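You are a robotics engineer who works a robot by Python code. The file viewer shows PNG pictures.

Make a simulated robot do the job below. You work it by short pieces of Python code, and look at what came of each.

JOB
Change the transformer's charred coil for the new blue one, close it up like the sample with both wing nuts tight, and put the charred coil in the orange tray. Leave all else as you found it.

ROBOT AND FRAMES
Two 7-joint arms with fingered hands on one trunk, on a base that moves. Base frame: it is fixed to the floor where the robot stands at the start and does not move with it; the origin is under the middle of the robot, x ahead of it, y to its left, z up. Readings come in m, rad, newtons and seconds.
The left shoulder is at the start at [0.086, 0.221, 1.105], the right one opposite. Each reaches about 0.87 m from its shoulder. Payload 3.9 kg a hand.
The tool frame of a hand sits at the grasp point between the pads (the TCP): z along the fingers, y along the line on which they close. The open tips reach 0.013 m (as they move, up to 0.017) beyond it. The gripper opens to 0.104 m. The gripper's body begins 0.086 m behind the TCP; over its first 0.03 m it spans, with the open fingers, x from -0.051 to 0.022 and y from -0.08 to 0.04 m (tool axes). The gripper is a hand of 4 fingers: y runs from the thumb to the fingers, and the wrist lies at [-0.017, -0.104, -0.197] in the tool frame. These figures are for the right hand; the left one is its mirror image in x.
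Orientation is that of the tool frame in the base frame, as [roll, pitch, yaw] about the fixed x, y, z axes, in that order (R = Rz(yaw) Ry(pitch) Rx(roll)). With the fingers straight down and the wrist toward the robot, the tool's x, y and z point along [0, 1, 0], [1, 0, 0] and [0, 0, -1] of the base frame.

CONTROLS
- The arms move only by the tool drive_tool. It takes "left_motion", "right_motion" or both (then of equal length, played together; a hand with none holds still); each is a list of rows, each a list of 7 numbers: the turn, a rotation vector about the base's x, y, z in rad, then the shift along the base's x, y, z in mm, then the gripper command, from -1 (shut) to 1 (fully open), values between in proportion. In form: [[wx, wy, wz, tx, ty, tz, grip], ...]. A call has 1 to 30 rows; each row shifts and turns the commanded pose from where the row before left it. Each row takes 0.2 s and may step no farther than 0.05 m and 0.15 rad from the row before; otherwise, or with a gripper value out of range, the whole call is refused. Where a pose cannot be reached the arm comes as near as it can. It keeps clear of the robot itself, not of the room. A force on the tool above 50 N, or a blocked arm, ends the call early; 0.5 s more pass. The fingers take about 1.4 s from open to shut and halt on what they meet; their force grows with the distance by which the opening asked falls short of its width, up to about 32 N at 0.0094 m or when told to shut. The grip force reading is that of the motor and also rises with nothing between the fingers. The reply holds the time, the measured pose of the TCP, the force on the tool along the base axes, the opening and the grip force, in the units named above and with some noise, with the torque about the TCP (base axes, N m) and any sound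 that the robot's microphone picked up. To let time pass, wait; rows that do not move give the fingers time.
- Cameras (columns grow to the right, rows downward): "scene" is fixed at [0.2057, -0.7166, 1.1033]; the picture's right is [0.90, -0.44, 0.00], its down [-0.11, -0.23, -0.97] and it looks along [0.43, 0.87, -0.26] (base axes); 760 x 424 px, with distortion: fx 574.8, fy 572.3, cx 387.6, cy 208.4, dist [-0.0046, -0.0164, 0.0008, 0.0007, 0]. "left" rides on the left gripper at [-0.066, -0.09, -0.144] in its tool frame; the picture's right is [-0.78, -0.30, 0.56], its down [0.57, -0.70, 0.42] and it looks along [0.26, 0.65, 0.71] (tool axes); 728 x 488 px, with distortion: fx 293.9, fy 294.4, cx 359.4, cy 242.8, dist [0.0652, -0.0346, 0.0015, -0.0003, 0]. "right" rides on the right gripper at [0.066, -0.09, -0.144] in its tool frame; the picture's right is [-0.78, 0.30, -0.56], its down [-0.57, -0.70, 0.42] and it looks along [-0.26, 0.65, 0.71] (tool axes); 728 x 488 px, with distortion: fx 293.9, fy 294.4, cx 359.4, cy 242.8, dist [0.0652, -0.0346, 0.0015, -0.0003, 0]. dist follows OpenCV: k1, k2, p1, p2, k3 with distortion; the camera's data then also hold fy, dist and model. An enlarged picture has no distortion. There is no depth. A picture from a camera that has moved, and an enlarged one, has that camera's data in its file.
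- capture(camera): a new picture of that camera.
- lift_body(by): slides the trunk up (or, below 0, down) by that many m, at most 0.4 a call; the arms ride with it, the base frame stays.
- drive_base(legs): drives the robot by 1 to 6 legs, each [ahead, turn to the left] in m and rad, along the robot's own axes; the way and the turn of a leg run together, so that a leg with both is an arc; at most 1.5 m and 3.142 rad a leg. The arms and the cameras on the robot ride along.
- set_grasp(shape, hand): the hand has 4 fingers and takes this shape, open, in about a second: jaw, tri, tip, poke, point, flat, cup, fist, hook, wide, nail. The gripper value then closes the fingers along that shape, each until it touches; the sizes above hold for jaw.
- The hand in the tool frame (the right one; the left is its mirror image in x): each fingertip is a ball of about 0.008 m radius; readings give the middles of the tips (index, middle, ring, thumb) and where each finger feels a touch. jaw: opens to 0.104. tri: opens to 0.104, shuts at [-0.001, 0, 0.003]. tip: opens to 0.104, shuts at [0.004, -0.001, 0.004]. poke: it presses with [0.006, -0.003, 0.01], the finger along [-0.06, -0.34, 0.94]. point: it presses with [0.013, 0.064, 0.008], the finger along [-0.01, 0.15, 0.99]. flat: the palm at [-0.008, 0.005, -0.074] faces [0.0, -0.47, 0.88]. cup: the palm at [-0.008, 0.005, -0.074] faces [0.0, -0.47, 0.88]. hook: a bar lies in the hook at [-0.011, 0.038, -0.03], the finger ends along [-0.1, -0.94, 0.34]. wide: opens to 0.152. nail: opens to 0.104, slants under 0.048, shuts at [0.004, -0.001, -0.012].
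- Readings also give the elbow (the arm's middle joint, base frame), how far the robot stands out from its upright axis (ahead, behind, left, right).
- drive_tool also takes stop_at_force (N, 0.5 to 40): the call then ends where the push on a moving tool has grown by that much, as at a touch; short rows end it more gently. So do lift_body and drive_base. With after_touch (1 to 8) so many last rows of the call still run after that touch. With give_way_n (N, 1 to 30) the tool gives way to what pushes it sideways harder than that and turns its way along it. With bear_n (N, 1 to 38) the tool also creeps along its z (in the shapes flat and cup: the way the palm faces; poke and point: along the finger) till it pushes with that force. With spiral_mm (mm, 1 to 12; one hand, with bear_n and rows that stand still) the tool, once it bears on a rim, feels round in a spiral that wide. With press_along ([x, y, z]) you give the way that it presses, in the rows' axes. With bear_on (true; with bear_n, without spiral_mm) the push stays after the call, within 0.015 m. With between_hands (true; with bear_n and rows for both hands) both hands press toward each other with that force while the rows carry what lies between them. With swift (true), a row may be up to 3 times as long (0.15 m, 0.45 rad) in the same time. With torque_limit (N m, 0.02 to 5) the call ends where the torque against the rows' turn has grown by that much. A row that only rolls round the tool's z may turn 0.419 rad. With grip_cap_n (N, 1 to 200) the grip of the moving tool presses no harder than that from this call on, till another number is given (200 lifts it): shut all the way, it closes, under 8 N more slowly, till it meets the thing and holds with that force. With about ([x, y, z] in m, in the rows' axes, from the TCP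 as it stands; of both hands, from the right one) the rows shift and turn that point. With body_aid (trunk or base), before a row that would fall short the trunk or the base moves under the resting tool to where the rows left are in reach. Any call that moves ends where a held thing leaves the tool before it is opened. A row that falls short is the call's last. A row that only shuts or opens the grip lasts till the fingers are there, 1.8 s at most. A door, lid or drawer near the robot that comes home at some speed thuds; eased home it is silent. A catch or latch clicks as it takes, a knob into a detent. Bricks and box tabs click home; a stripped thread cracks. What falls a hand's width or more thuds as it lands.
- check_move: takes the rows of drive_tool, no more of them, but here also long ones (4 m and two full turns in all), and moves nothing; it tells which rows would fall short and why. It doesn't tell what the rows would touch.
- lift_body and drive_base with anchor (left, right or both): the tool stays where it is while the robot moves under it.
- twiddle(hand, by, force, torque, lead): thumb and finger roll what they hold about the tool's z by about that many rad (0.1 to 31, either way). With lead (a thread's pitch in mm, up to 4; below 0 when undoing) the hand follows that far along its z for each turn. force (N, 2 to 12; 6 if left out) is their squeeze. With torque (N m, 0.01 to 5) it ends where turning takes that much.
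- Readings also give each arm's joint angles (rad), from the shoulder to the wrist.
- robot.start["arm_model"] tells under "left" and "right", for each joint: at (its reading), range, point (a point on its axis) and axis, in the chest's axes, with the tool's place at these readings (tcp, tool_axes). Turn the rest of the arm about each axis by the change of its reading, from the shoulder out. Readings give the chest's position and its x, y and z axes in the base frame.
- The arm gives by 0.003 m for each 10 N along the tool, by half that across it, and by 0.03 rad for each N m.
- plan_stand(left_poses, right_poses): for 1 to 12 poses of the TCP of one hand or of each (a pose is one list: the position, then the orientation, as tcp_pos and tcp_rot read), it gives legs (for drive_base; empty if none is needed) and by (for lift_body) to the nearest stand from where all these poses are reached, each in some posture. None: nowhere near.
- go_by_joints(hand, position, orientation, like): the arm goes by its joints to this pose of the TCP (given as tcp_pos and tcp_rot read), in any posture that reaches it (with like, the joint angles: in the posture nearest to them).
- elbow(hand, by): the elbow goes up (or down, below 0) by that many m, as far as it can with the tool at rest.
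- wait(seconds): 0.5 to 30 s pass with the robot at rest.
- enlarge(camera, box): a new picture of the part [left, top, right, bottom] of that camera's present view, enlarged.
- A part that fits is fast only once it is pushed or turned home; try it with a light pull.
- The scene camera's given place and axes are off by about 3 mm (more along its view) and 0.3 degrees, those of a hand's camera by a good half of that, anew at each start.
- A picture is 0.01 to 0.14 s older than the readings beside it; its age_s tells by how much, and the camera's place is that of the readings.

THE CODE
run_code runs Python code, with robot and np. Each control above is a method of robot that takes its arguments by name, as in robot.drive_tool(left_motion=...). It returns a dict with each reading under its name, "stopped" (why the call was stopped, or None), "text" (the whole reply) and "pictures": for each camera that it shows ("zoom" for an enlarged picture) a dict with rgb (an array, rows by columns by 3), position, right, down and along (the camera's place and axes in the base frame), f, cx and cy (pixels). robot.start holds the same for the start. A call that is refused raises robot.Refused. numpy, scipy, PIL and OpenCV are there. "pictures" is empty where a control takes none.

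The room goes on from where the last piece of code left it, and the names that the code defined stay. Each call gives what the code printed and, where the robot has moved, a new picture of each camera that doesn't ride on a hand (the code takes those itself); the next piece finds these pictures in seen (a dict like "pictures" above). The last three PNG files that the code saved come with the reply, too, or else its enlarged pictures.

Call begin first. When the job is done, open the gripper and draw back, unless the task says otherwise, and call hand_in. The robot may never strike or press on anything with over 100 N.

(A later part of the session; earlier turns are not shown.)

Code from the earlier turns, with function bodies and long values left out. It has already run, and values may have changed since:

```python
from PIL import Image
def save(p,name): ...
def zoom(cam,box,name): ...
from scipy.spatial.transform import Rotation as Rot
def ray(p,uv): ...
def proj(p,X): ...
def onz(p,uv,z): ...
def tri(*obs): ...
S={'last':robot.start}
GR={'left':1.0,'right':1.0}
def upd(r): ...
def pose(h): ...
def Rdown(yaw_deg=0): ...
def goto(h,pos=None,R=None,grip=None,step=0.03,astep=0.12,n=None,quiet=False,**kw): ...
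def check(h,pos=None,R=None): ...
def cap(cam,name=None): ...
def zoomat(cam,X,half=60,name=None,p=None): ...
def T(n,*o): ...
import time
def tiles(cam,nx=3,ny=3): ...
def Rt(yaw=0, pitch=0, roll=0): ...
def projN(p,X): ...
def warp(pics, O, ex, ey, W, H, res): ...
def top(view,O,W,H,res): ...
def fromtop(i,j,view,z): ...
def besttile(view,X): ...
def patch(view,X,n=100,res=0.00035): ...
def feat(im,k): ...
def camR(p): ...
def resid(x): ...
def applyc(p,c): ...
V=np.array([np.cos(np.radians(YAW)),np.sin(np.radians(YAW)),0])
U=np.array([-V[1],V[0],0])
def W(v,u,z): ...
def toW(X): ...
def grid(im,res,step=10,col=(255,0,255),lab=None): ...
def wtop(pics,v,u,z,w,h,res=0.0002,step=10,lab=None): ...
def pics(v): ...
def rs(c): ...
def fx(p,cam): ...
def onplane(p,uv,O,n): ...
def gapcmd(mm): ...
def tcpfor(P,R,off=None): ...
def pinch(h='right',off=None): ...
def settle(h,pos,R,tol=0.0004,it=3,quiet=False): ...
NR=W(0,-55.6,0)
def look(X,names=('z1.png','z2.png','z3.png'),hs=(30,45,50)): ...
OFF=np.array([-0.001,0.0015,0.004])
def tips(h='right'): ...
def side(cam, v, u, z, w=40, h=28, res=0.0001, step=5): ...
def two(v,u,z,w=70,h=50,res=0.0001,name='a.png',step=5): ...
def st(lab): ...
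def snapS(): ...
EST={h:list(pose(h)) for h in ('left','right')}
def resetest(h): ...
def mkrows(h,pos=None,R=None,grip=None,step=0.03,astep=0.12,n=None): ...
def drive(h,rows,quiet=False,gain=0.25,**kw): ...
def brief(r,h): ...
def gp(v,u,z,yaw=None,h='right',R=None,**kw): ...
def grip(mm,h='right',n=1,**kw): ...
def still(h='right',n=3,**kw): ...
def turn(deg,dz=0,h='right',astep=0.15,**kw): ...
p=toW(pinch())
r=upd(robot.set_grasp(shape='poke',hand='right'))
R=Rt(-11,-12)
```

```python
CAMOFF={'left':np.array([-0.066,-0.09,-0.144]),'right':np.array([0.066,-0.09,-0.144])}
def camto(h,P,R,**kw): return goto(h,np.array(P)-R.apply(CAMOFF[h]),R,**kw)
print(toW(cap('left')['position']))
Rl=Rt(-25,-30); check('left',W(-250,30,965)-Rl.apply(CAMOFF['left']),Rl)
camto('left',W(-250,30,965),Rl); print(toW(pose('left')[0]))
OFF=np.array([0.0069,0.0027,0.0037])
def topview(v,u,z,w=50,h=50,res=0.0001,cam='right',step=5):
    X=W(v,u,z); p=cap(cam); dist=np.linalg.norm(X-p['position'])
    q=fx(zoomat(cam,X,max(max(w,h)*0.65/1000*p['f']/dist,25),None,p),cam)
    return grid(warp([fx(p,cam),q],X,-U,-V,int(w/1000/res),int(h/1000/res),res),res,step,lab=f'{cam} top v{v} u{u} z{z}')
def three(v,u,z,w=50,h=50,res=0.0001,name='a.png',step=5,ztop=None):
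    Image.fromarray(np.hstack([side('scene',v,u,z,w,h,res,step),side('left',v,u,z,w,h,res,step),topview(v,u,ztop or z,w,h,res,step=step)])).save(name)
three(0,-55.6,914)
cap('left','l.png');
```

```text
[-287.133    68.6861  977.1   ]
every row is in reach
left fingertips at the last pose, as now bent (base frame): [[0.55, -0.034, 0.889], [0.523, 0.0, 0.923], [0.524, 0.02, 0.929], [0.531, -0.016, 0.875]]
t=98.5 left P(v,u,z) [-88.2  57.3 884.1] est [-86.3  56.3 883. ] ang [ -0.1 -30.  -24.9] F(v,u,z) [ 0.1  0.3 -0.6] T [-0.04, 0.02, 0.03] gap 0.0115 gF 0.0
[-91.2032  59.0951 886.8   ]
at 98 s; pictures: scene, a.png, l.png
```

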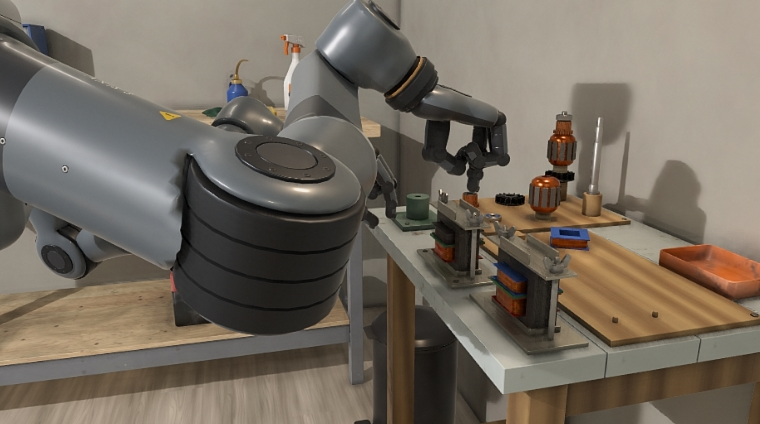

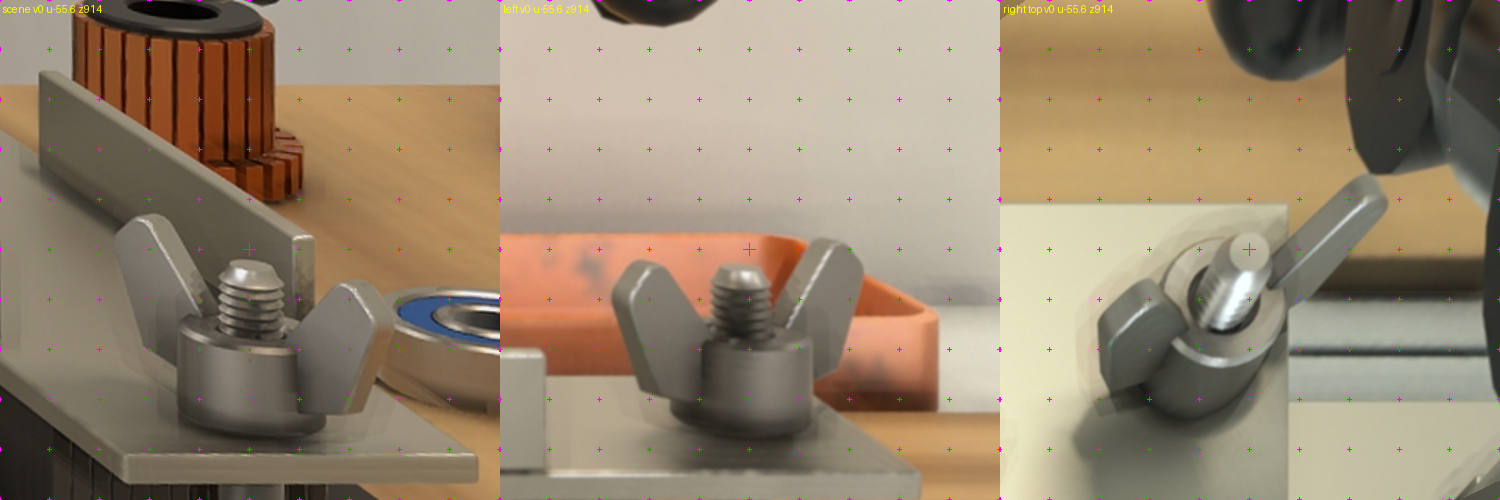

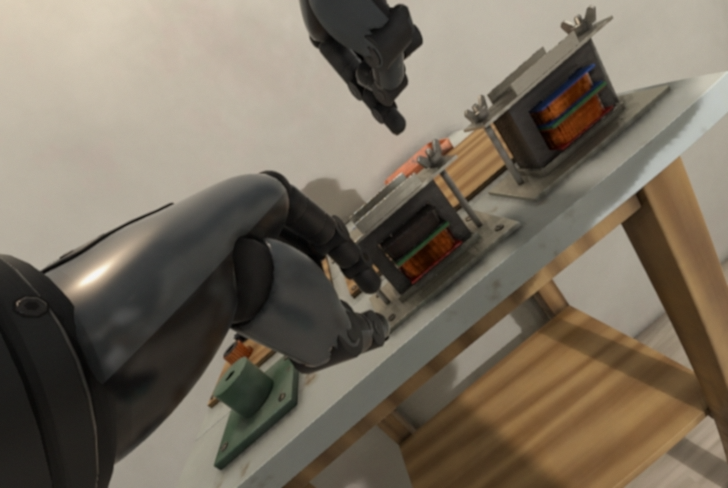

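```python
RP=Rt(-11,-12)
ST={'phi':30.,'z':910.5,'u':-55.6}
def circ_pt(phi,z,r=17): return W(r*np.cos(np.radians(phi)),ST['u']+r*np.sin(np.radians(phi)),z)
def circle(deg,pitch=1.0,r=17,dphi=22.5,**kw):
    n=int(np.ceil(abs(deg)/dphi)); p=EST['right'][0]+EST['right'][1].apply(OFF); rows=[]
    for i in range(1,n+1):
        q=circ_pt(ST['phi']+deg*i/n,ST['z']+pitch*deg/360*i/n,r)
        rows.append([0,0,0,*((q-p)*1000),GR['right']]); p=q
    res=drive('right',rows,gain=0.1,**kw)
    if res['stopped']:
        w=toW(pinch()); a=np.degrees(np.arctan2(w[1]-ST['u'],w[0])); print('stopped at phi',round(a,1)); ST['stopphi']=a
    else:
        ST['phi']+=deg; ST['z']+=pitch*deg/360
    return res
w=toW(circ_pt(30,910.5))
gp(w[0],w[1],925,R=RP)
gp(w[0],w[1],910.5,R=RP,step=0.004,stop_at_force=3)
for i in range(4): 
    r=circle(90,stop_at_force=12)
    if r['stopped']: break
print(ST)
three(0,-55.6,914)
```

```text
t=99.1 right P(v,u,z) [ 16.2 -47.8 927.1] est [ 15.1 -47.3 925.5] ang [  0.2 -11.9 -11.2] F(v,u,z) [-0.9 -0.1  0.6] T [0.02, 0.0, -0.01] gap 0.0 gF 0.0
t=100.4 right P(v,u,z) [ 14.1 -46.8 909.4] est [ 14.6 -47.  910.2] ang [  0.2 -12.  -11.2] F(v,u,z) [-0.3 -0.1  0.4] T [0.03, 0.01, -0.01] gap 0.0 gF 0.1
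t=101.9 right P(v,u,z) [ -7.2 -41.  910.9] est [ -8.4 -40.9 910.8] ang [ -0.2 -12.2 -11.2] F(v,u,z) [3.4 1.2 1.1] T [0.01, 0.0, 0.01] gap 0.0 gF 0.0
t=103.5 right P(v,u,z) [-17.3 -64.6 909.8] est [-15.  -64.1 910.9] ang [ -0.2 -11.9 -10.9] F(v,u,z) [-3.8  0.8 -2.6] T [0.01, 0.05, 0.02] gap 0.0 gF 0.1
t=105.1 right P(v,u,z) [  8.5 -68.8 910.5] est [  8.5 -70.2 911.2] ang [ -0.3 -12.  -11. ] F(v,u,z) [-1.  -0.2  0.1] T [0.02, 0.01, 0.03] gap 0.0 gF 0.0
t=106.6 right P(v,u,z) [ 14.6 -47.8 912.1] est [ 14.7 -47.2 911.6] ang [ -0.2 -12.  -11.2] F(v,u,z) [ 0.2 -2.7  0.2] T [0.02, -0.01, -0.01] gap 0.0 gF 0.2
{'phi': 390.0, 'z': 911.5, 'u': -55.6}
at 107 s; pictures: scene, a.png
```

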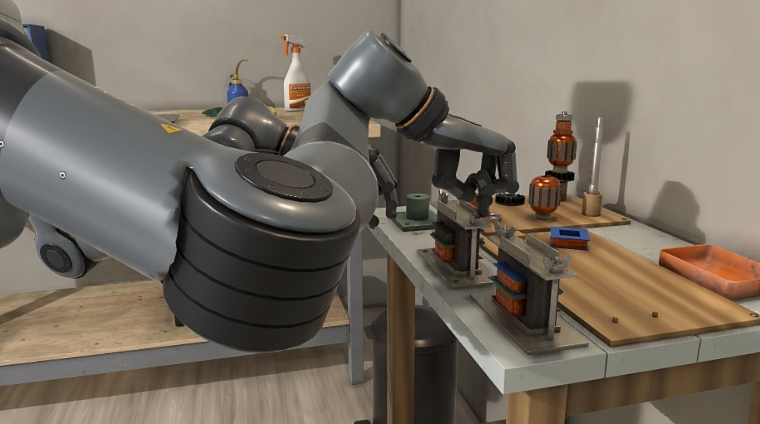

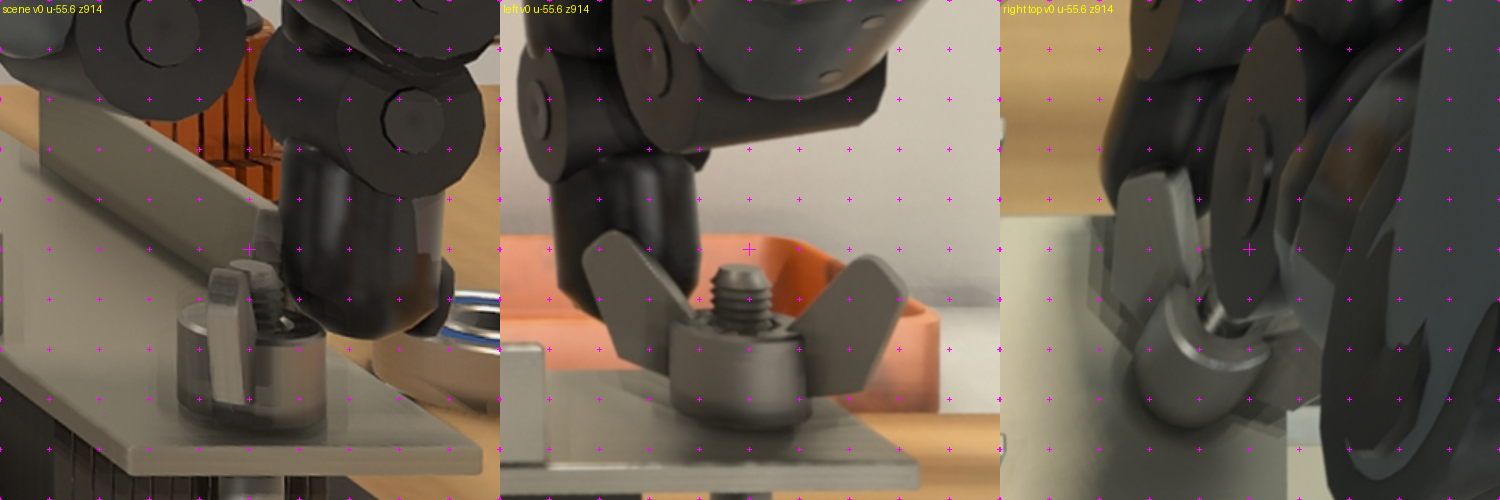

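```python
for i in range(6): 
    r=circle(180,stop_at_force=12)
    if r['stopped']: break
print(ST)
three(0,-55.6,914)
```

```text
t=109.2 right P(v,u,z) [-15.2 -64.  912.8] est [-14.8 -64.1 912.1] ang [ -0.2 -12.  -11.1] F(v,u,z) [-1.7  0.1  0.2] T [0.01, 0.0, 0.01] gap 0.0 gF 0.1
t=112.2 right P(v,u,z) [ 17.  -52.5 915.1] est [ 17.  -52.5 915.1] ang [ -0.5 -12.2 -11.5] F(v,u,z) [ 0.3 -2.   3.1] T [0.03, 0.03, 0.01] gap 0.0 gF 0.1 STOP=stopped in row 8 (right hand): the force on the tool changed by as much as was asked; the commanded pose now lies on the row's line, as far along as the tool got
stopped at phi 10.5
{'phi': 570.0, 'z': 912.0, 'u': -55.6, 'stopphi': np.float64(10.461696832624254)}
at 112 s; pictures: scene, a.png
```

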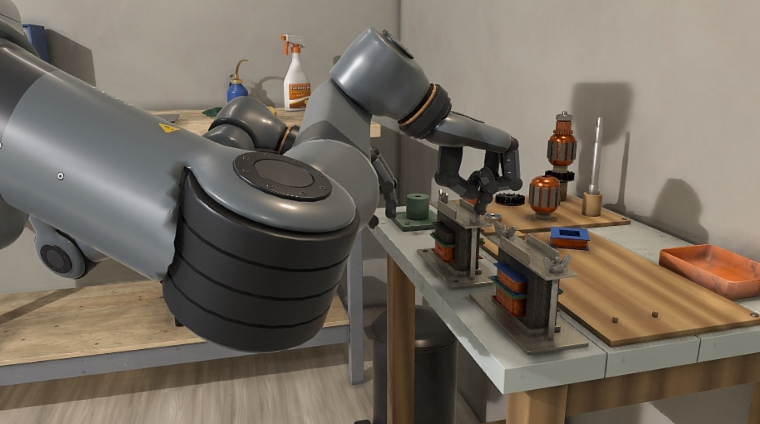

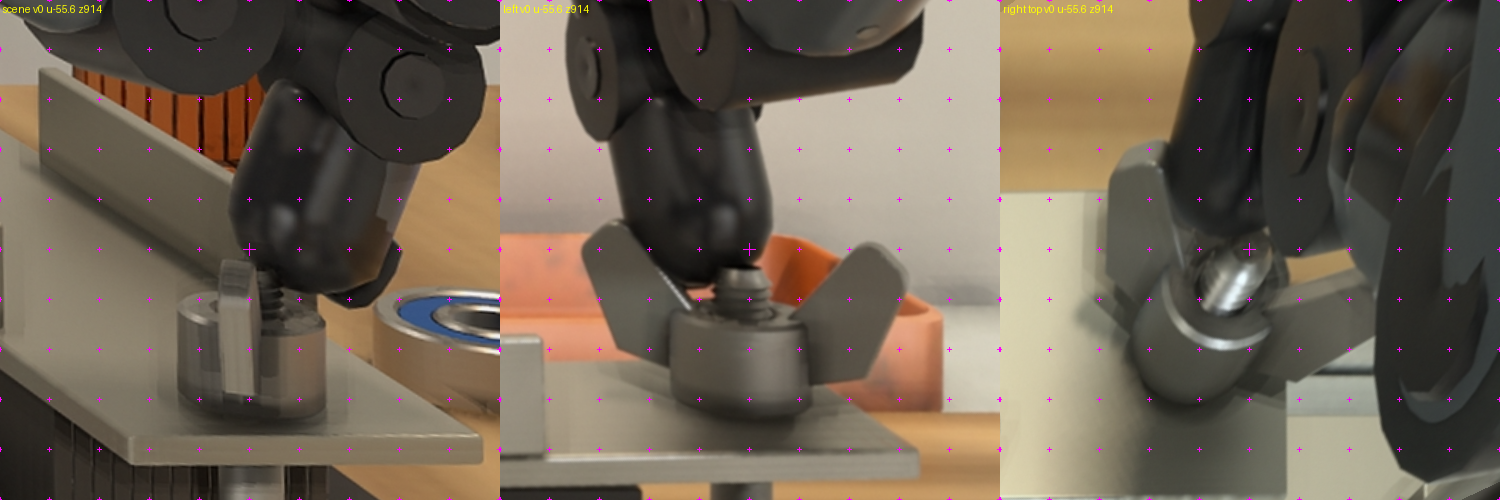

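```python
print(S['last']['right_fingertips'],S['last'].get('right_touch'))
w=toW(pinch()); gp(w[0]+2,w[1],935,R=RP,step=0.01); print(S['last']['right_fingertips'])
Rl=Rt(-8,-30); camto('left',W(-270,0,975),Rl); print(toW(pose('left')[0]))
gp(10,55.6,945,R=RP); print(S['last']['right_fingertips'])
three(0,55.6,914)
cap('left','l.png');
```

```text
[[0.0063, -0.0067, -0.0011], [-0.011, -0.0036, -0.0458], [-0.0302, -0.0064, -0.054], [0.0077, -0.0025, -0.0406]] [[0.0114, -0.0095, 0.0015], None, None, None]
t=113.1 right P(v,u,z) [ 18.5 -53.3 933.5] est [ 18.9 -52.7 934.6] ang [  0.5 -12.1 -10.6] F(v,u,z) [0.  0.  0.1] T [-0.03, 0.03, -0.01] gap 0.0 gF 0.0
[[0.0072, -0.001, 0.0019], [-0.011, -0.0036, -0.0458], [-0.0302, -0.0064, -0.054], [0.0055, -0.0035, -0.0391]]
t=114.2 left P(v,u,z) [-121.    79.7  893.2] est [-120.2   80.6  893.4] ang [ -0.5 -30.3  -7.6] F(v,u,z) [0.3 0.5 0.6] T [0.01, 0.01, 0.0] gap 0.0115 gF 0.1
[-124.8036   72.6326  895.1   ]
t=115.4 right P(v,u,z) [  9.   56.3 940.9] est [  9.8  55.8 944. ] ang [  0.5 -12.1 -10.9] F(v,u,z) [-0.6 -0.   0.2] T [-0.01, -0.05, -0.01] gap 0.0 gF 0.0
[[0.0072, -0.001, 0.0019], [-0.011, -0.0036, -0.0458], [-0.0302, -0.0064, -0.054], [0.0055, -0.0035, -0.0391]]
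at 115 s; pictures: scene, a.png, l.png
```

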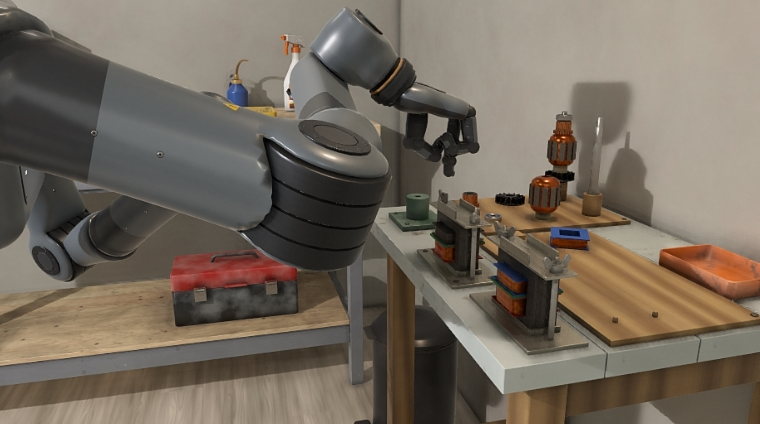

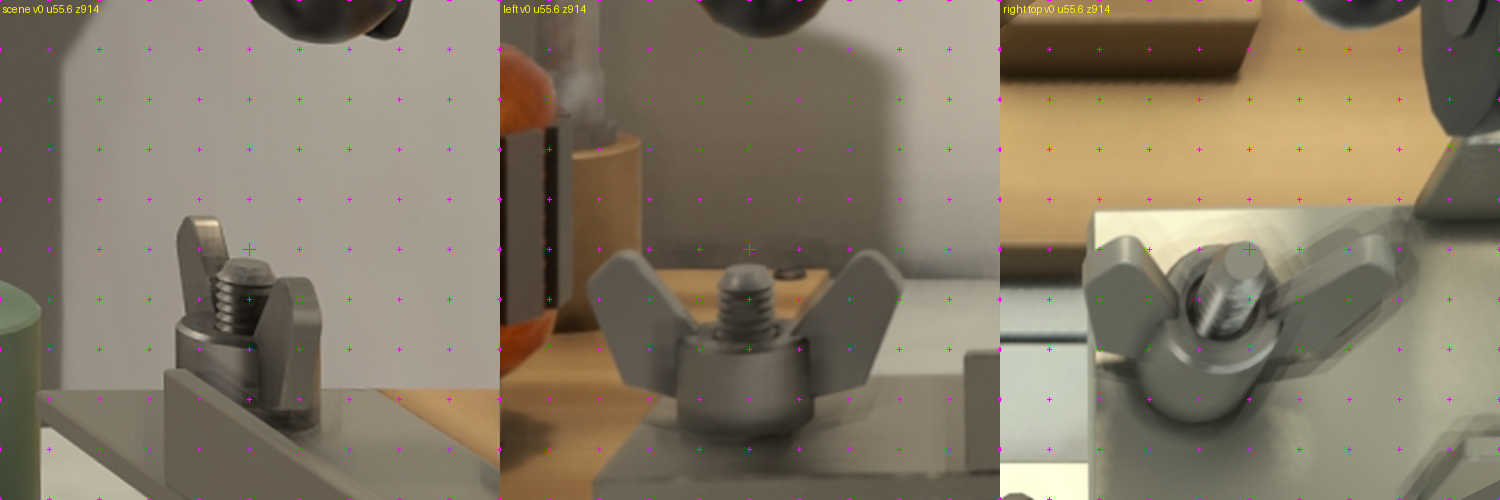

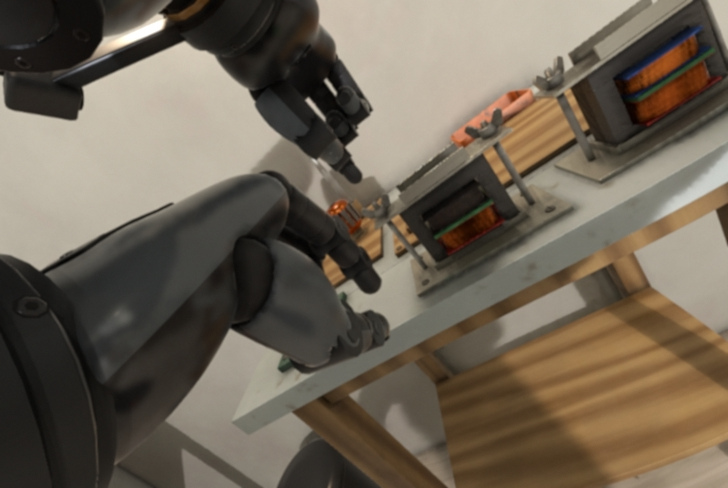

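```python
OFF=np.array([0.007,0.001,0.003])
ST={'phi':10.,'z':910.,'u':55.8}
w=toW(circ_pt(10,910,18))
gp(w[0],w[1],925,R=RP)
gp(w[0],w[1],910,R=RP,step=0.004,stop_at_force=3)
def tipinfo():
    t=np.array(tips()[0]); a=np.degrees(np.arctan2(t[1]-ST['u'],t[0])); F=np.array(S['last']['right_contact_force'])
    tang=-np.sin(np.radians(a))*(F@V)+np.cos(np.radians(a))*(F@U)
    print(f"    phi cmd {ST['phi']%360:.0f} tip phi {a%360:.0f} r {np.hypot(t[0],t[1]-ST['u']):.1f} z {t[2]} Ft {tang:.1f} Fz {F[2]} T {S['last']['right_ft_torque']} tip",(np.array(S['last']['right_fingertips'][0])*1000).round(1))
for i in range(14): 
    r=circle(30,r=18,dphi=15,stop_at_force=14,quiet=True); tipinfo()
    if r['stopped']: print(r['stopped']); break
three(0,55.6,914)
```

```text
t=116.2 right P(v,u,z) [ 17.5  56.2 925.8] est [ 17.7  58.2 925.2] ang [  0.  -12.  -10.6] F(v,u,z) [-0.5  0.1  0.2] T [-0.01, -0.02, 0.0] gap 0.0 gF 0.1
t=117.3 right P(v,u,z) [ 16.3  59.1 908.7] est [ 17.4  59.  909.7] ang [ -0.1 -11.8 -10.6] F(v,u,z) [-0.5  0.   0.5] T [-0.01, -0.03, -0.02] gap 0.0 gF 0.1
    phi cmd 40 tip phi 52 r 17.2 z 909.8 Ft -0.1 Fz 1.0 T [-0.03, -0.01, 0.03] tip [ 7.2 -1.   1.9]
    phi cmd 70 tip phi 76 r 17.6 z 909.8 Ft -3.2 Fz 0.7 T [0.03, -0.02, 0.01] tip [6.4 0.9 4.1]
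    phi cmd 100 tip phi 103 r 19.7 z 908.2 Ft -3.2 Fz -0.1 T [-0.01, -0.03, -0.04] tip [6.4 0.9 4.1]
    phi cmd 130 tip phi 132 r 21.4 z 909.9 Ft -2.3 Fz -0.7 T [-0.03, 0.0, -0.01] tip [ 7.3 -0.9  2.7]
    phi cmd 160 tip phi 160 r 19.7 z 911.1 Ft -1.6 Fz -0.9 T [0.0, 0.01, 0.0] tip [6.7 0.4 2.4]
    phi cmd 190 tip phi 181 r 18.2 z 907.6 Ft -2.9 Fz 0.8 T [0.04, 0.0, 0.0] tip [6.9 0.3 4.1]
    phi cmd 220 tip phi 217 r 17.1 z 908.4 Ft -1.6 Fz 0.3 T [-0.01, 0.03, 0.01] tip [7.4 1.  3.2]
    phi cmd 250 tip phi 245 r 18.7 z 908.8 Ft -1.5 Fz -0.5 T [-0.01, 0.02, 0.05] tip [6.8 1.4 4.1]
    phi cmd 280 tip phi 279 r 18.6 z 909.6 Ft -1.9 Fz 0.4 T [0.01, 0.0, 0.01] tip [6.9 2.3 4.6]
    phi cmd 310 tip phi 300 r 17.5 z 911.2 Ft -1.7 Fz 1.1 T [0.0, 0.02, 0.0] tip [ 6.7 -0.6  2.3]
    phi cmd 340 tip phi 343 r 17.8 z 908.3 Ft -1.7 Fz -0.5 T [0.01, 0.01, 0.02] tip [7.7 1.2 3.6]
    phi cmd 10 tip phi 6 r 19.8 z 909.7 Ft -0.5 Fz -0.4 T [-0.01, 0.04, -0.02] tip [6.4 3.5 3.6]
    phi cmd 40 tip phi 29 r 20.3 z 909.7 Ft -2.2 Fz 1.6 T [-0.01, -0.01, -0.04] tip [6.4 3.5 3.6]
    phi cmd 70 tip phi 60 r 18.2 z 910.0 Ft -2.0 Fz -0.5 T [-0.01, 0.0, -0.02] tip [6.4 3.5 3.6]
at 130 s; pictures: scene, a.png
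```

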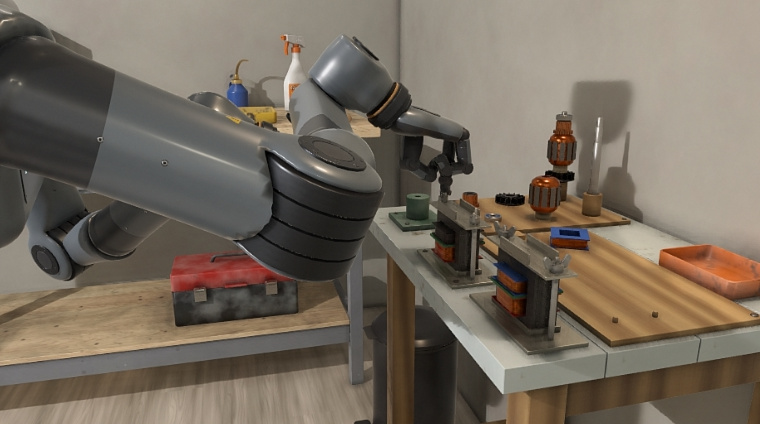

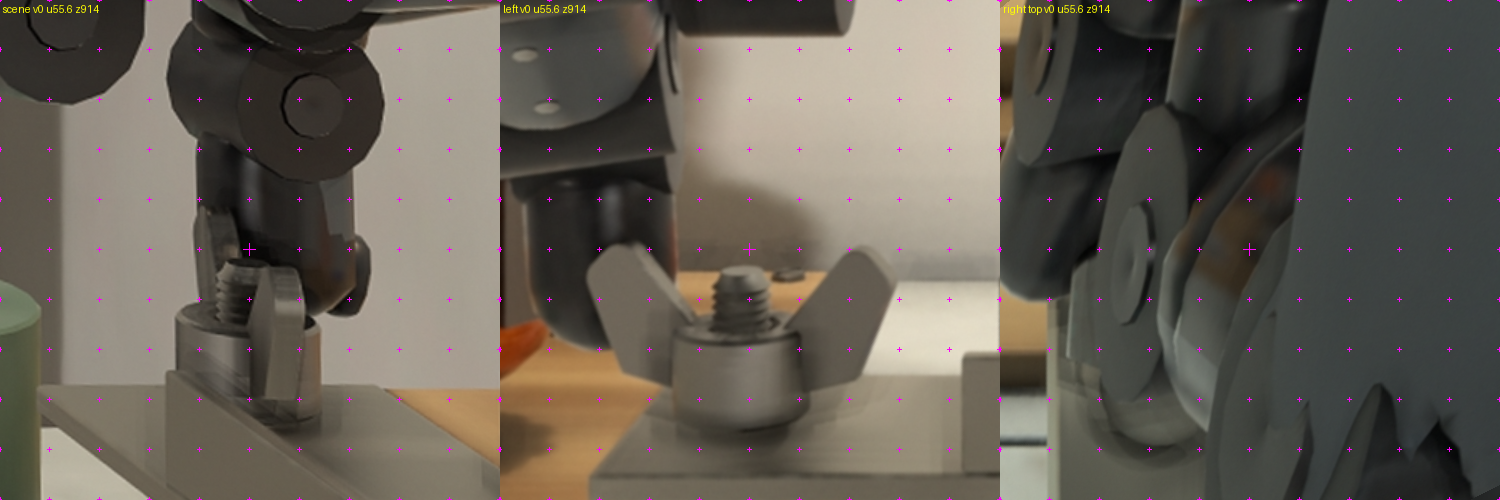

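```python
def spin(turns,sgn=1,r=18.5,fmax=9,step=180):
    for i in range(int(round(turns*360/step))):
        res=circle(sgn*step,r=r,stop_at_force=fmax,quiet=True); tipinfo()
        for l in res['text'].split('\n'):
            if any(w in l.lower() for w in ('sound','heard','click','thud','crack','microphone')): print('   >>',l)
        if res['stopped']: print(res['stopped']); break
    print(ST); return res
t0=time.time(); r=spin(4); print(time.time()-t0)
three(0,55.6,914)
```

```text
phi cmd 250 tip phi 241 r 18.0 z 911.9 Ft -2.3 Fz 0.4 T [-0.02, 0.04, 0.02] tip [7.6 0.3 2.9]
    phi cmd 70 tip phi 65 r 19.8 z 910.9 Ft -1.5 Fz -0.3 T [0.02, 0.0, -0.02] tip [6.9 1.6 3.8]
    phi cmd 250 tip phi 242 r 17.8 z 913.5 Ft -3.5 Fz -0.9 T [-0.02, -0.01, 0.02] tip [7.  0.3 2.6]
    phi cmd 70 tip phi 61 r 18.7 z 911.9 Ft -1.1 Fz -0.6 T [-0.01, -0.01, -0.02] tip [6.6 2.1 4.5]
    phi cmd 250 tip phi 241 r 19.4 z 914.4 Ft -2.4 Fz -1.0 T [0.02, -0.04, 0.04] tip [7.  0.2 3.2]
    phi cmd 70 tip phi 74 r 17.6 z 915.7 Ft -0.9 Fz 0.2 T [0.0, 0.0, -0.02] tip [7.  0.2 3.2]
    phi cmd 250 tip phi 251 r 17.7 z 915.3 Ft 0.0 Fz -0.3 T [0.01, -0.03, -0.03] tip [ 6.6 -1.2  2.8]
    phi cmd 70 tip phi 64 r 19.5 z 917.7 Ft -2.6 Fz -0.2 T [0.02, -0.06, 0.01] tip [7. 1. 3.]
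{'phi': 1870.0, 'z': 915.1666666666672, 'u': 55.8}
16.3158061504364
at 153 s; pictures: scene, a.png
```

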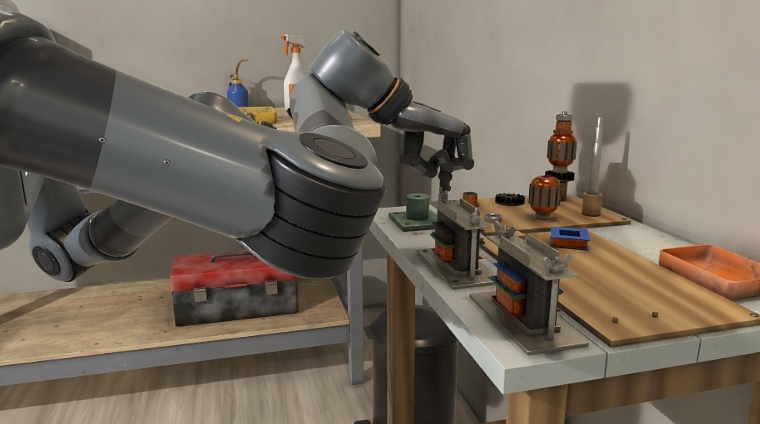

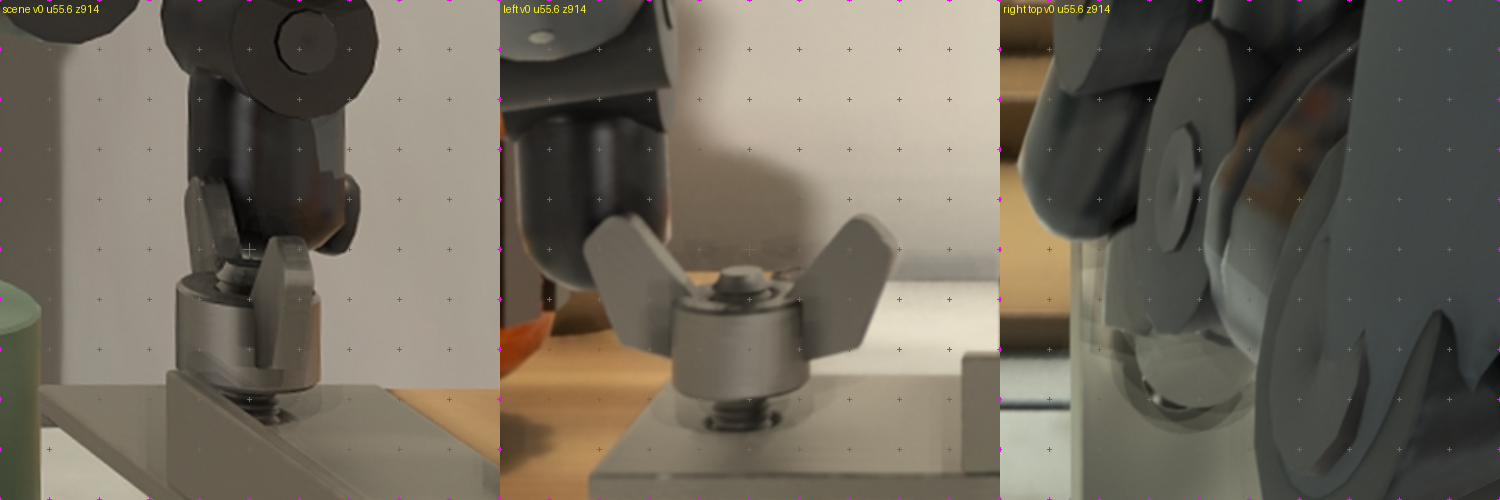

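```python
ST['z']=913.5
ims=[]
for i in range(4):
    r=circle(90,r=18.5,pitch=0.5,stop_at_force=9,quiet=True); tipinfo()
    ims.append(np.vstack([side('scene',0,55.6,912,37,36),side('left',0,55.6,912,37,36)]))
    if r['stopped']: break
Image.fromarray(np.hstack(ims)).save('a.png')
```

```text
phi cmd 160 tip phi 166 r 16.6 z 914.8 Ft -0.2 Fz 0.5 T [0.06, -0.01, 0.02] tip [6.6 1.2 3.6]
    phi cmd 250 tip phi 249 r 18.6 z 912.9 Ft -0.3 Fz -1.1 T [0.01, -0.05, 0.0] tip [6.6 1.2 3.6]
    phi cmd 340 tip phi 340 r 19.6 z 914.4 Ft 0.7 Fz 0.4 T [-0.01, 0.02, 0.05] tip [6.6 1.2 3.6]
    phi cmd 70 tip phi 66 r 18.6 z 914.9 Ft 0.2 Fz -1.0 T [0.0, 0.0, -0.02] tip [6.6 1.2 3.6]
at 159 s; pictures: scene, a.png
```

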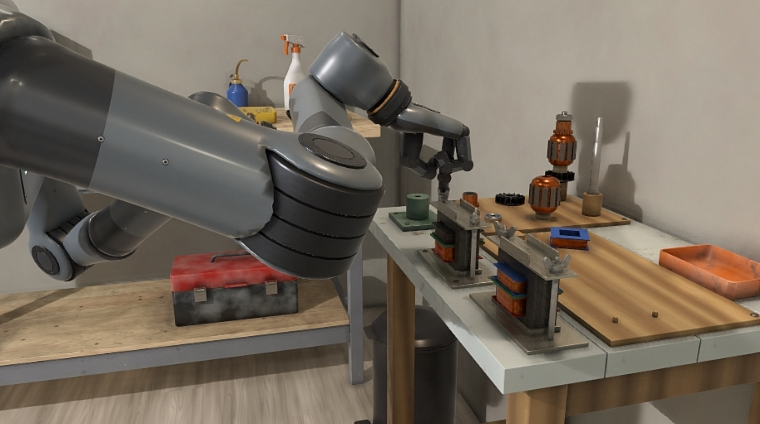

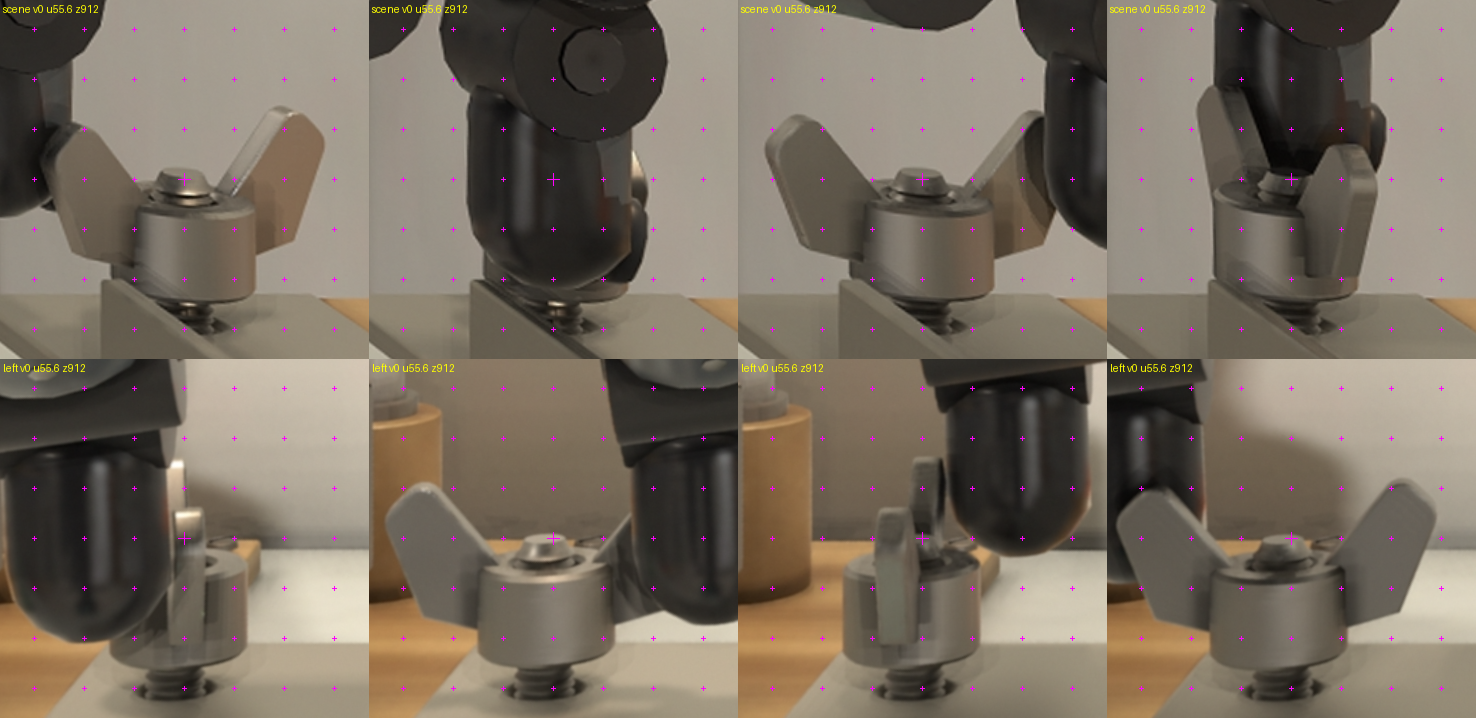

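```python
r=circle(-20,r=18.5,pitch=0,quiet=True)
w=toW(pinch()); gp(w[0],w[1],945,R=RP,step=0.01)
gp(12,-52,945,R=RP)
three(0,-55.6,916)
```

```text
t=161.1 right P(v,u,z) [ 12.2  70.6 946.1] est [ 11.9  70.2 945.3] ang [ -0.1 -11.8 -11.1] F(v,u,z) [-0.3  0.4 -0.2] T [0.01, 0.01, 0.02] gap 0.0 gF 0.1
t=162.6 right P(v,u,z) [  9.1 -48.1 945.3] est [ 11.3 -51.  945.1] ang [  0.3 -11.8 -11. ] F(v,u,z) [ 0.1  0.1 -0.6] T [0.0, -0.01, 0.03] gap 0.0 gF 0.2
at 163 s; pictures: scene, a.png
```

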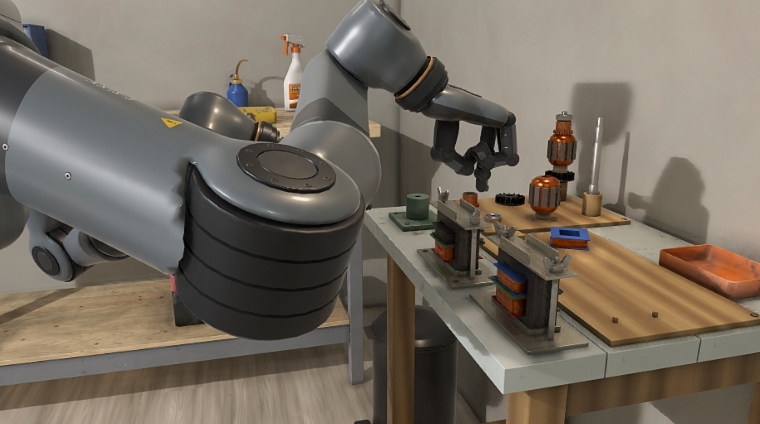

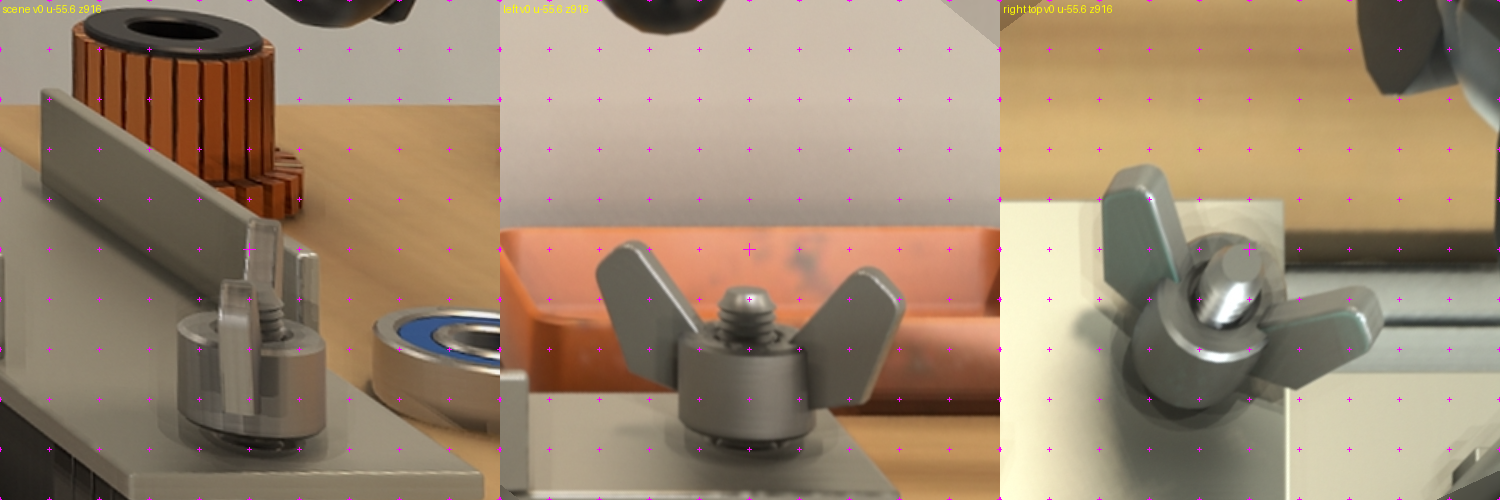

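```python
ST={'phi':-25.,'z':911.,'u':-55.4}
w=toW(circ_pt(-25,911,18.5))
gp(w[0],w[1],925,R=RP)
gp(w[0],w[1],911,R=RP,step=0.004,stop_at_force=3)
r=circle(85,r=18.5,stop_at_force=9,quiet=True); tipinfo()
r=spin(3,step=90)
three(0,-55.6,914)
```

```text
t=163.3 right P(v,u,z) [ 16.4 -62.2 925.2] est [ 16.7 -63.  925. ] ang [  0.2 -11.8 -11.1] F(v,u,z) [0.1 0.6 0. ] T [-0.01, 0.05, 0.0] gap 0.0 gF 0.1
t=164.4 right P(v,u,z) [ 18.4 -63.7 911.9] est [ 17.2 -63.3 911.2] ang [  0.2 -11.8 -11.1] F(v,u,z) [0.2 0.4 0.7] T [-0.01, 0.02, 0.02] gap 0.0 gF 0.1
    phi cmd 60 tip phi 57 r 16.9 z 912.3 Ft -1.4 Fz 0.1 T [0.0, -0.01, -0.02] tip [6.4 0.3 2.6]
    phi cmd 150 tip phi 152 r 20.7 z 910.2 Ft -1.0 Fz 0.7 T [0.0, 0.01, -0.01] tip [7.2 0.5 3.6]
    phi cmd 240 tip phi 238 r 21.1 z 912.7 Ft -2.9 Fz 0.5 T [0.0, 0.02, 0.01] tip [ 6.6 -1.2  3. ]
    phi cmd 330 tip phi 331 r 22.6 z 910.5 Ft -0.3 Fz -0.3 T [0.0, -0.01, 0.0] tip [7.4 1.2 4.2]
    phi cmd 60 tip phi 55 r 20.6 z 912.4 Ft -2.2 Fz -1.4 T [0.01, 0.01, 0.02] tip [7.  1.8 3.7]
    phi cmd 150 tip phi 158 r 22.5 z 912.7 Ft 0.4 Fz 0.4 T [-0.03, 0.02, 0.01] tip [ 5.3 -2.7  2. ]
    phi cmd 240 tip phi 235 r 19.3 z 914.9 Ft 0.1 Fz -0.1 T [-0.01, 0.02, 0.01] tip [7.1 0.1 2.8]
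    phi cmd 330 tip phi 322 r 18.1 z 914.0 Ft -2.0 Fz 0.8 T [0.01, 0.0, 0.06] tip [ 6.4 -0.7  2.2]
    phi cmd 60 tip phi 59 r 19.6 z 913.7 Ft -2.7 Fz -0.2 T [0.0, 0.0, -0.02] tip [7.7 1.2 3. ]
    phi cmd 150 tip phi 152 r 18.7 z 914.1 Ft -1.2 Fz 0.2 T [-0.02, 0.0, 0.03] tip [6.9 0.  2.5]
    phi cmd 240 tip phi 241 r 21.1 z 912.4 Ft -2.7 Fz 0.4 T [0.01, -0.01, 0.07] tip [6.9 0.3 3.5]
    phi cmd 330 tip phi 326 r 19.8 z 913.2 Ft -0.5 Fz -0.5 T [0.01, -0.03, -0.01] tip [6.4 0.4 3.3]
    phi cmd 60 tip phi 56 r 17.3 z 913.8 Ft -0.4 Fz 0.3 T [0.04, -0.01, 0.01] tip [6.4 0.4 3.3]
{'phi': 1140.0, 'z': 914.2361111111111, 'u': -55.4}
at 186 s; pictures: scene, a.png
```

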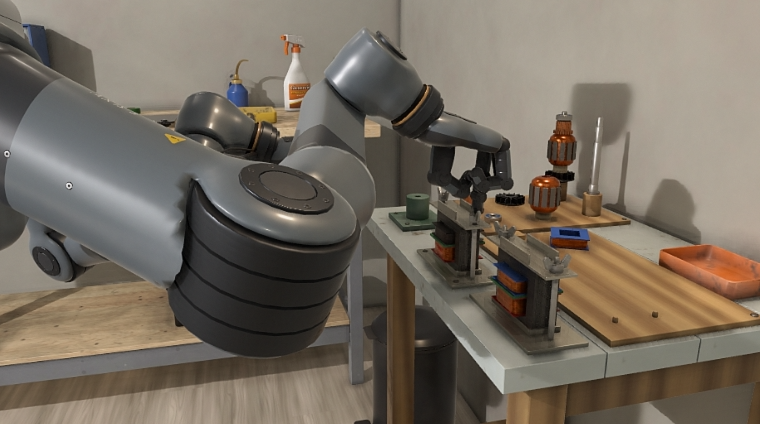

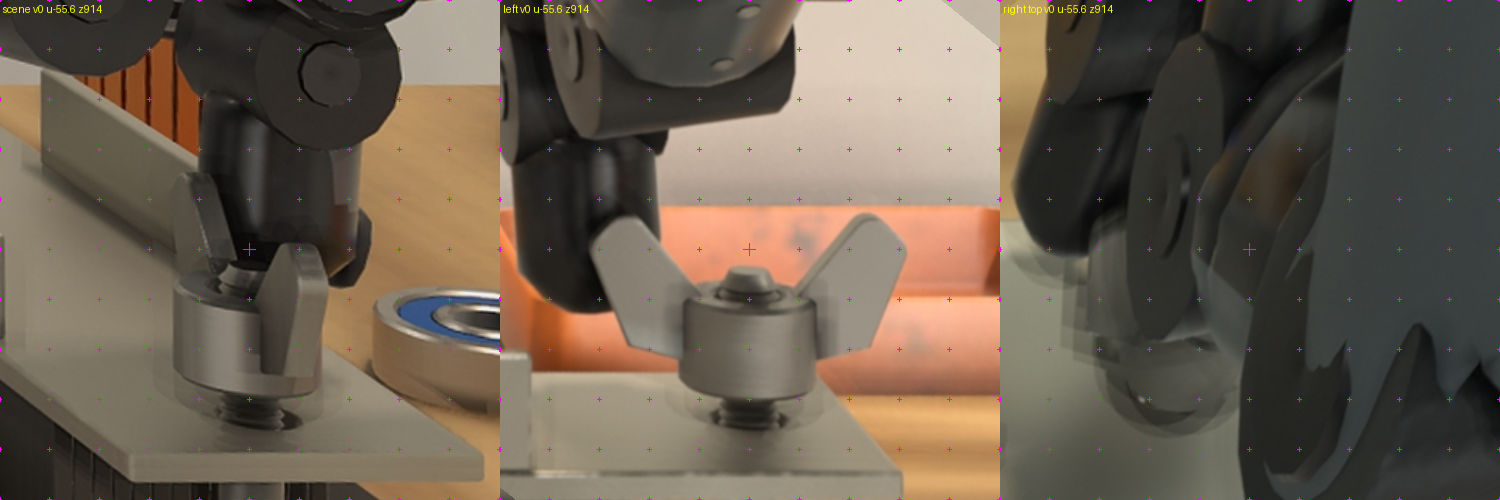

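```python
ST['z']=913.5
r=circle(180,r=18,pitch=0,stop_at_force=9,quiet=True); tipinfo()
r=circle(-20,r=18.5,pitch=0,quiet=True)
w=toW(pinch()); gp(w[0],w[1],950,R=RP,step=0.012)
gp(0,-55.6,975,-26)
r=upd(robot.set_grasp(shape='tip',hand='right')); GR['right']=1.0
OFF=np.array([0.004,-0.001,0.0035])
grip(22); print(S['last']['right_fingertips'])
gp(0,-55.6,945,-26); gp(0,-55.6,930,-26); gp(0,-55.6,920,-26)
gp(0,-55.6,906,-26,step=0.004,stop_at_force=3); print(tips())
three(0,-55.6,910)
```

```text
phi cmd 240 tip phi 241 r 20.9 z 914.4 Ft 0.1 Fz -0.4 T [0.01, 0.0, 0.0] tip [6.4 0.4 3.3]
t=190.1 right P(v,u,z) [-18.4 -66.6 950.8] est [-16.6 -67.4 950.2] ang [  0.2 -12.4 -11.1] F(v,u,z) [-0.2 -1.2  0. ] T [0.0, -0.01, 0.03] gap 0.0 gF 0.2
t=191.3 right P(v,u,z) [ -0.  -54.9 976.6] est [ -0.  -55.4 975.4] ang [ -0.1  -0.1 -25.9] F(v,u,z) [-0.1  0.2 -0.3] T [-0.01, -0.02, 0.01] gap 0.0 gF 0.1
t=194.1 right P(v,u,z) [ -2.5 -57.3 976. ] est [ -2.7 -57.8 974.9] ang [ -0.1  -0.3 -25.9] F(v,u,z) [-0.6 -0.3  0. ] T [0.02, 0.02, 0.01] gap 0.0227 gF 0.1
[[0.0079, 0.0181, 0.0047], [-0.0108, -0.0022, -0.0452], [-0.0302, -0.0064, -0.054], [0.0, -0.0202, 0.003]]
t=194.9 right P(v,u,z) [ -1.2 -54.6 946.2] est [ -0.3 -55.3 945.3] ang [ -0.1  -0.1 -25.9] F(v,u,z) [-0.7 -0.7 -1.4] T [0.01, 0.02, -0.01] gap 0.0231 gF 0.1
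t=195.4 right P(v,u,z) [  0.1 -56.9 929.7] est [  0.  -55.9 929.9] ang [ -0.1  -0.2 -25.9] F(v,u,z) [-0.5 -0.3  1. ] T [0.02, -0.02, 0.03] gap 0.0231 gF 0.0
t=196.0 right P(v,u,z) [ -0.8 -56.2 919.8] est [ -0.2 -55.7 919.9] ang [ -0.1  -0.3 -26.1] F(v,u,z) [ 1.3 -0.2  0.3] T [0.03, 0.0, 0.0] gap 0.0231 gF 0.1
t=197.2 right P(v,u,z) [  0.2 -55.9 905.9] est [  0.  -55.7 906. ] ang [ -0.1  -0.3 -26.1] F(v,u,z) [-0.4 -0.3 -0.1] T [0.01, 0.0, -0.01] gap 0.0231 gF 0.1
[[19.6, -57.1, 904.8], [-5.1, -69.7, 954.6], [-19.4, -54.7, 906.3]]
at 197 s; pictures: scene, a.png
```

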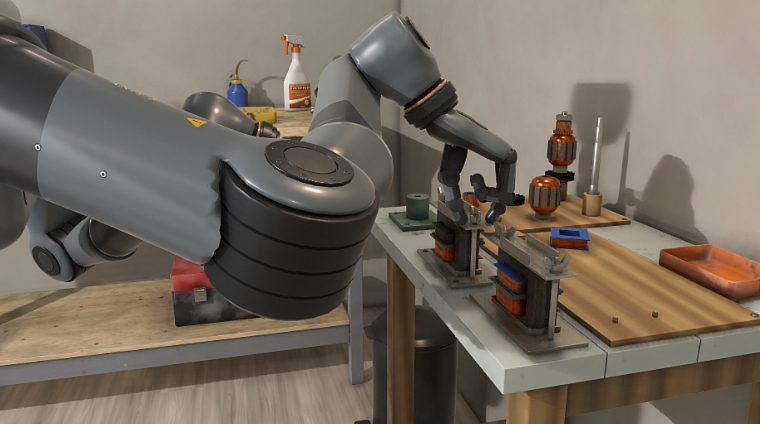

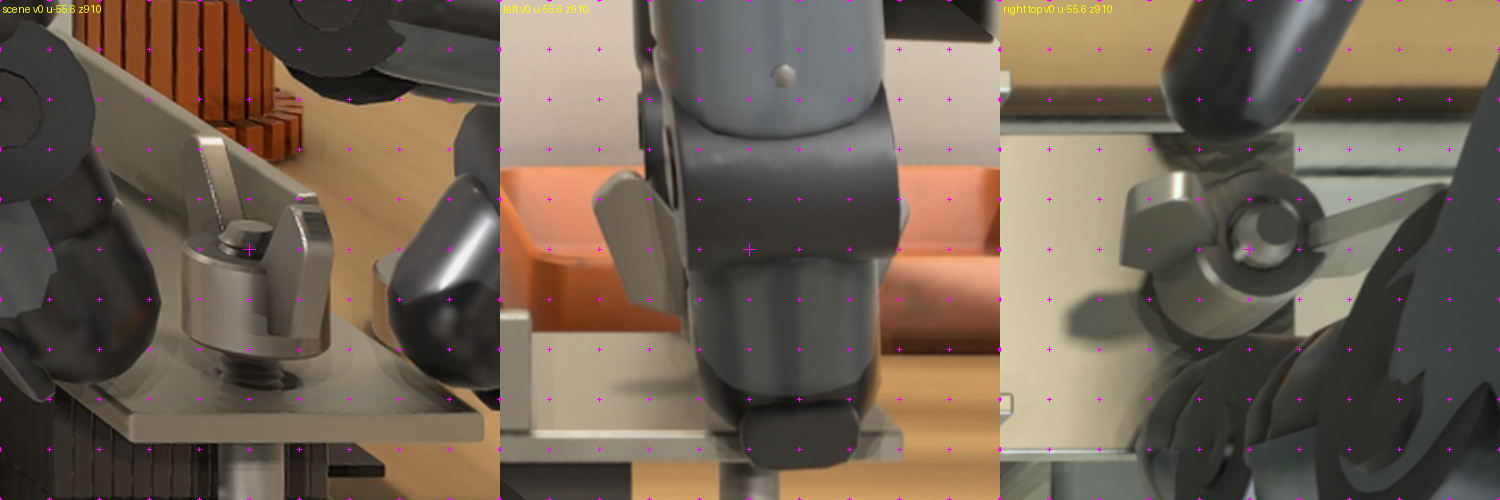

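```python
gp(-2,-55.6,907.3,-26)
r=grip(None,grip_cap_n=8); still(n=3); print(tips(),S['last'].get('right_touch'))
ims=[np.hstack([side('scene',0,-55.6,910,50,40),side('left',0,-55.6,910,50,40),topview(0,-55.6,910,50,40)])]
r=drive('right',[[0,0,0,0,0,1.5,-1]]*3,stop_at_force=4,gain=0)
ims.append(np.hstack([side('scene',0,-55.6,910,50,40),side('left',0,-55.6,910,50,40),topview(0,-55.6,914.5,50,40)]))
Image.fromarray(np.vstack(ims)).save('a.png')
```

```text
t=198.0 right P(v,u,z) [ -1.3 -57.4 906.6] est [ -1.8 -56.  907.1] ang [ -0.1   0.3 -26.1] F(v,u,z) [ 0.5 -0.2  0.1] T [-0.02, 0.01, -0.01] gap 0.0233 gF 0.1
t=199.3 right P(v,u,z) [ -1.  -57.2 906.9] est [ -1.8 -56.  907.1] ang [ -0.1   0.3 -26.1] F(v,u,z) [ 1.7 -0.9  0.4] T [0.0, -0.04, 0.0] gap 0.0135 gF 7.5
t=200.1 right P(v,u,z) [ -1.1 -57.2 906.9] est [ -1.8 -56.  907.1] ang [ -0.1   0.3 -26.1] F(v,u,z) [ 1.1 -0.7  1.9] T [0.01, -0.05, 0.03] gap 0.0135 gF 7.5
[[15.4, -57.5, 905.1], [-6.0, -70.6, 967.6], [-16.8, -57.9, 907.9]] [[0.0037, 0.0164, 0.0132], None, None, [0.0028, -0.0194, 0.0128]]
t=201.0 right P(v,u,z) [ -0.6 -56.9 911.2] est [ -1.8 -56.  911.6] ang [ -0.1   0.2 -26. ] F(v,u,z) [ 1.1  0.2 -1.1] T [0.0, 0.0, -0.03] gap 0.013 gF 7.5
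at 201 s; pictures: scene, a.png
```

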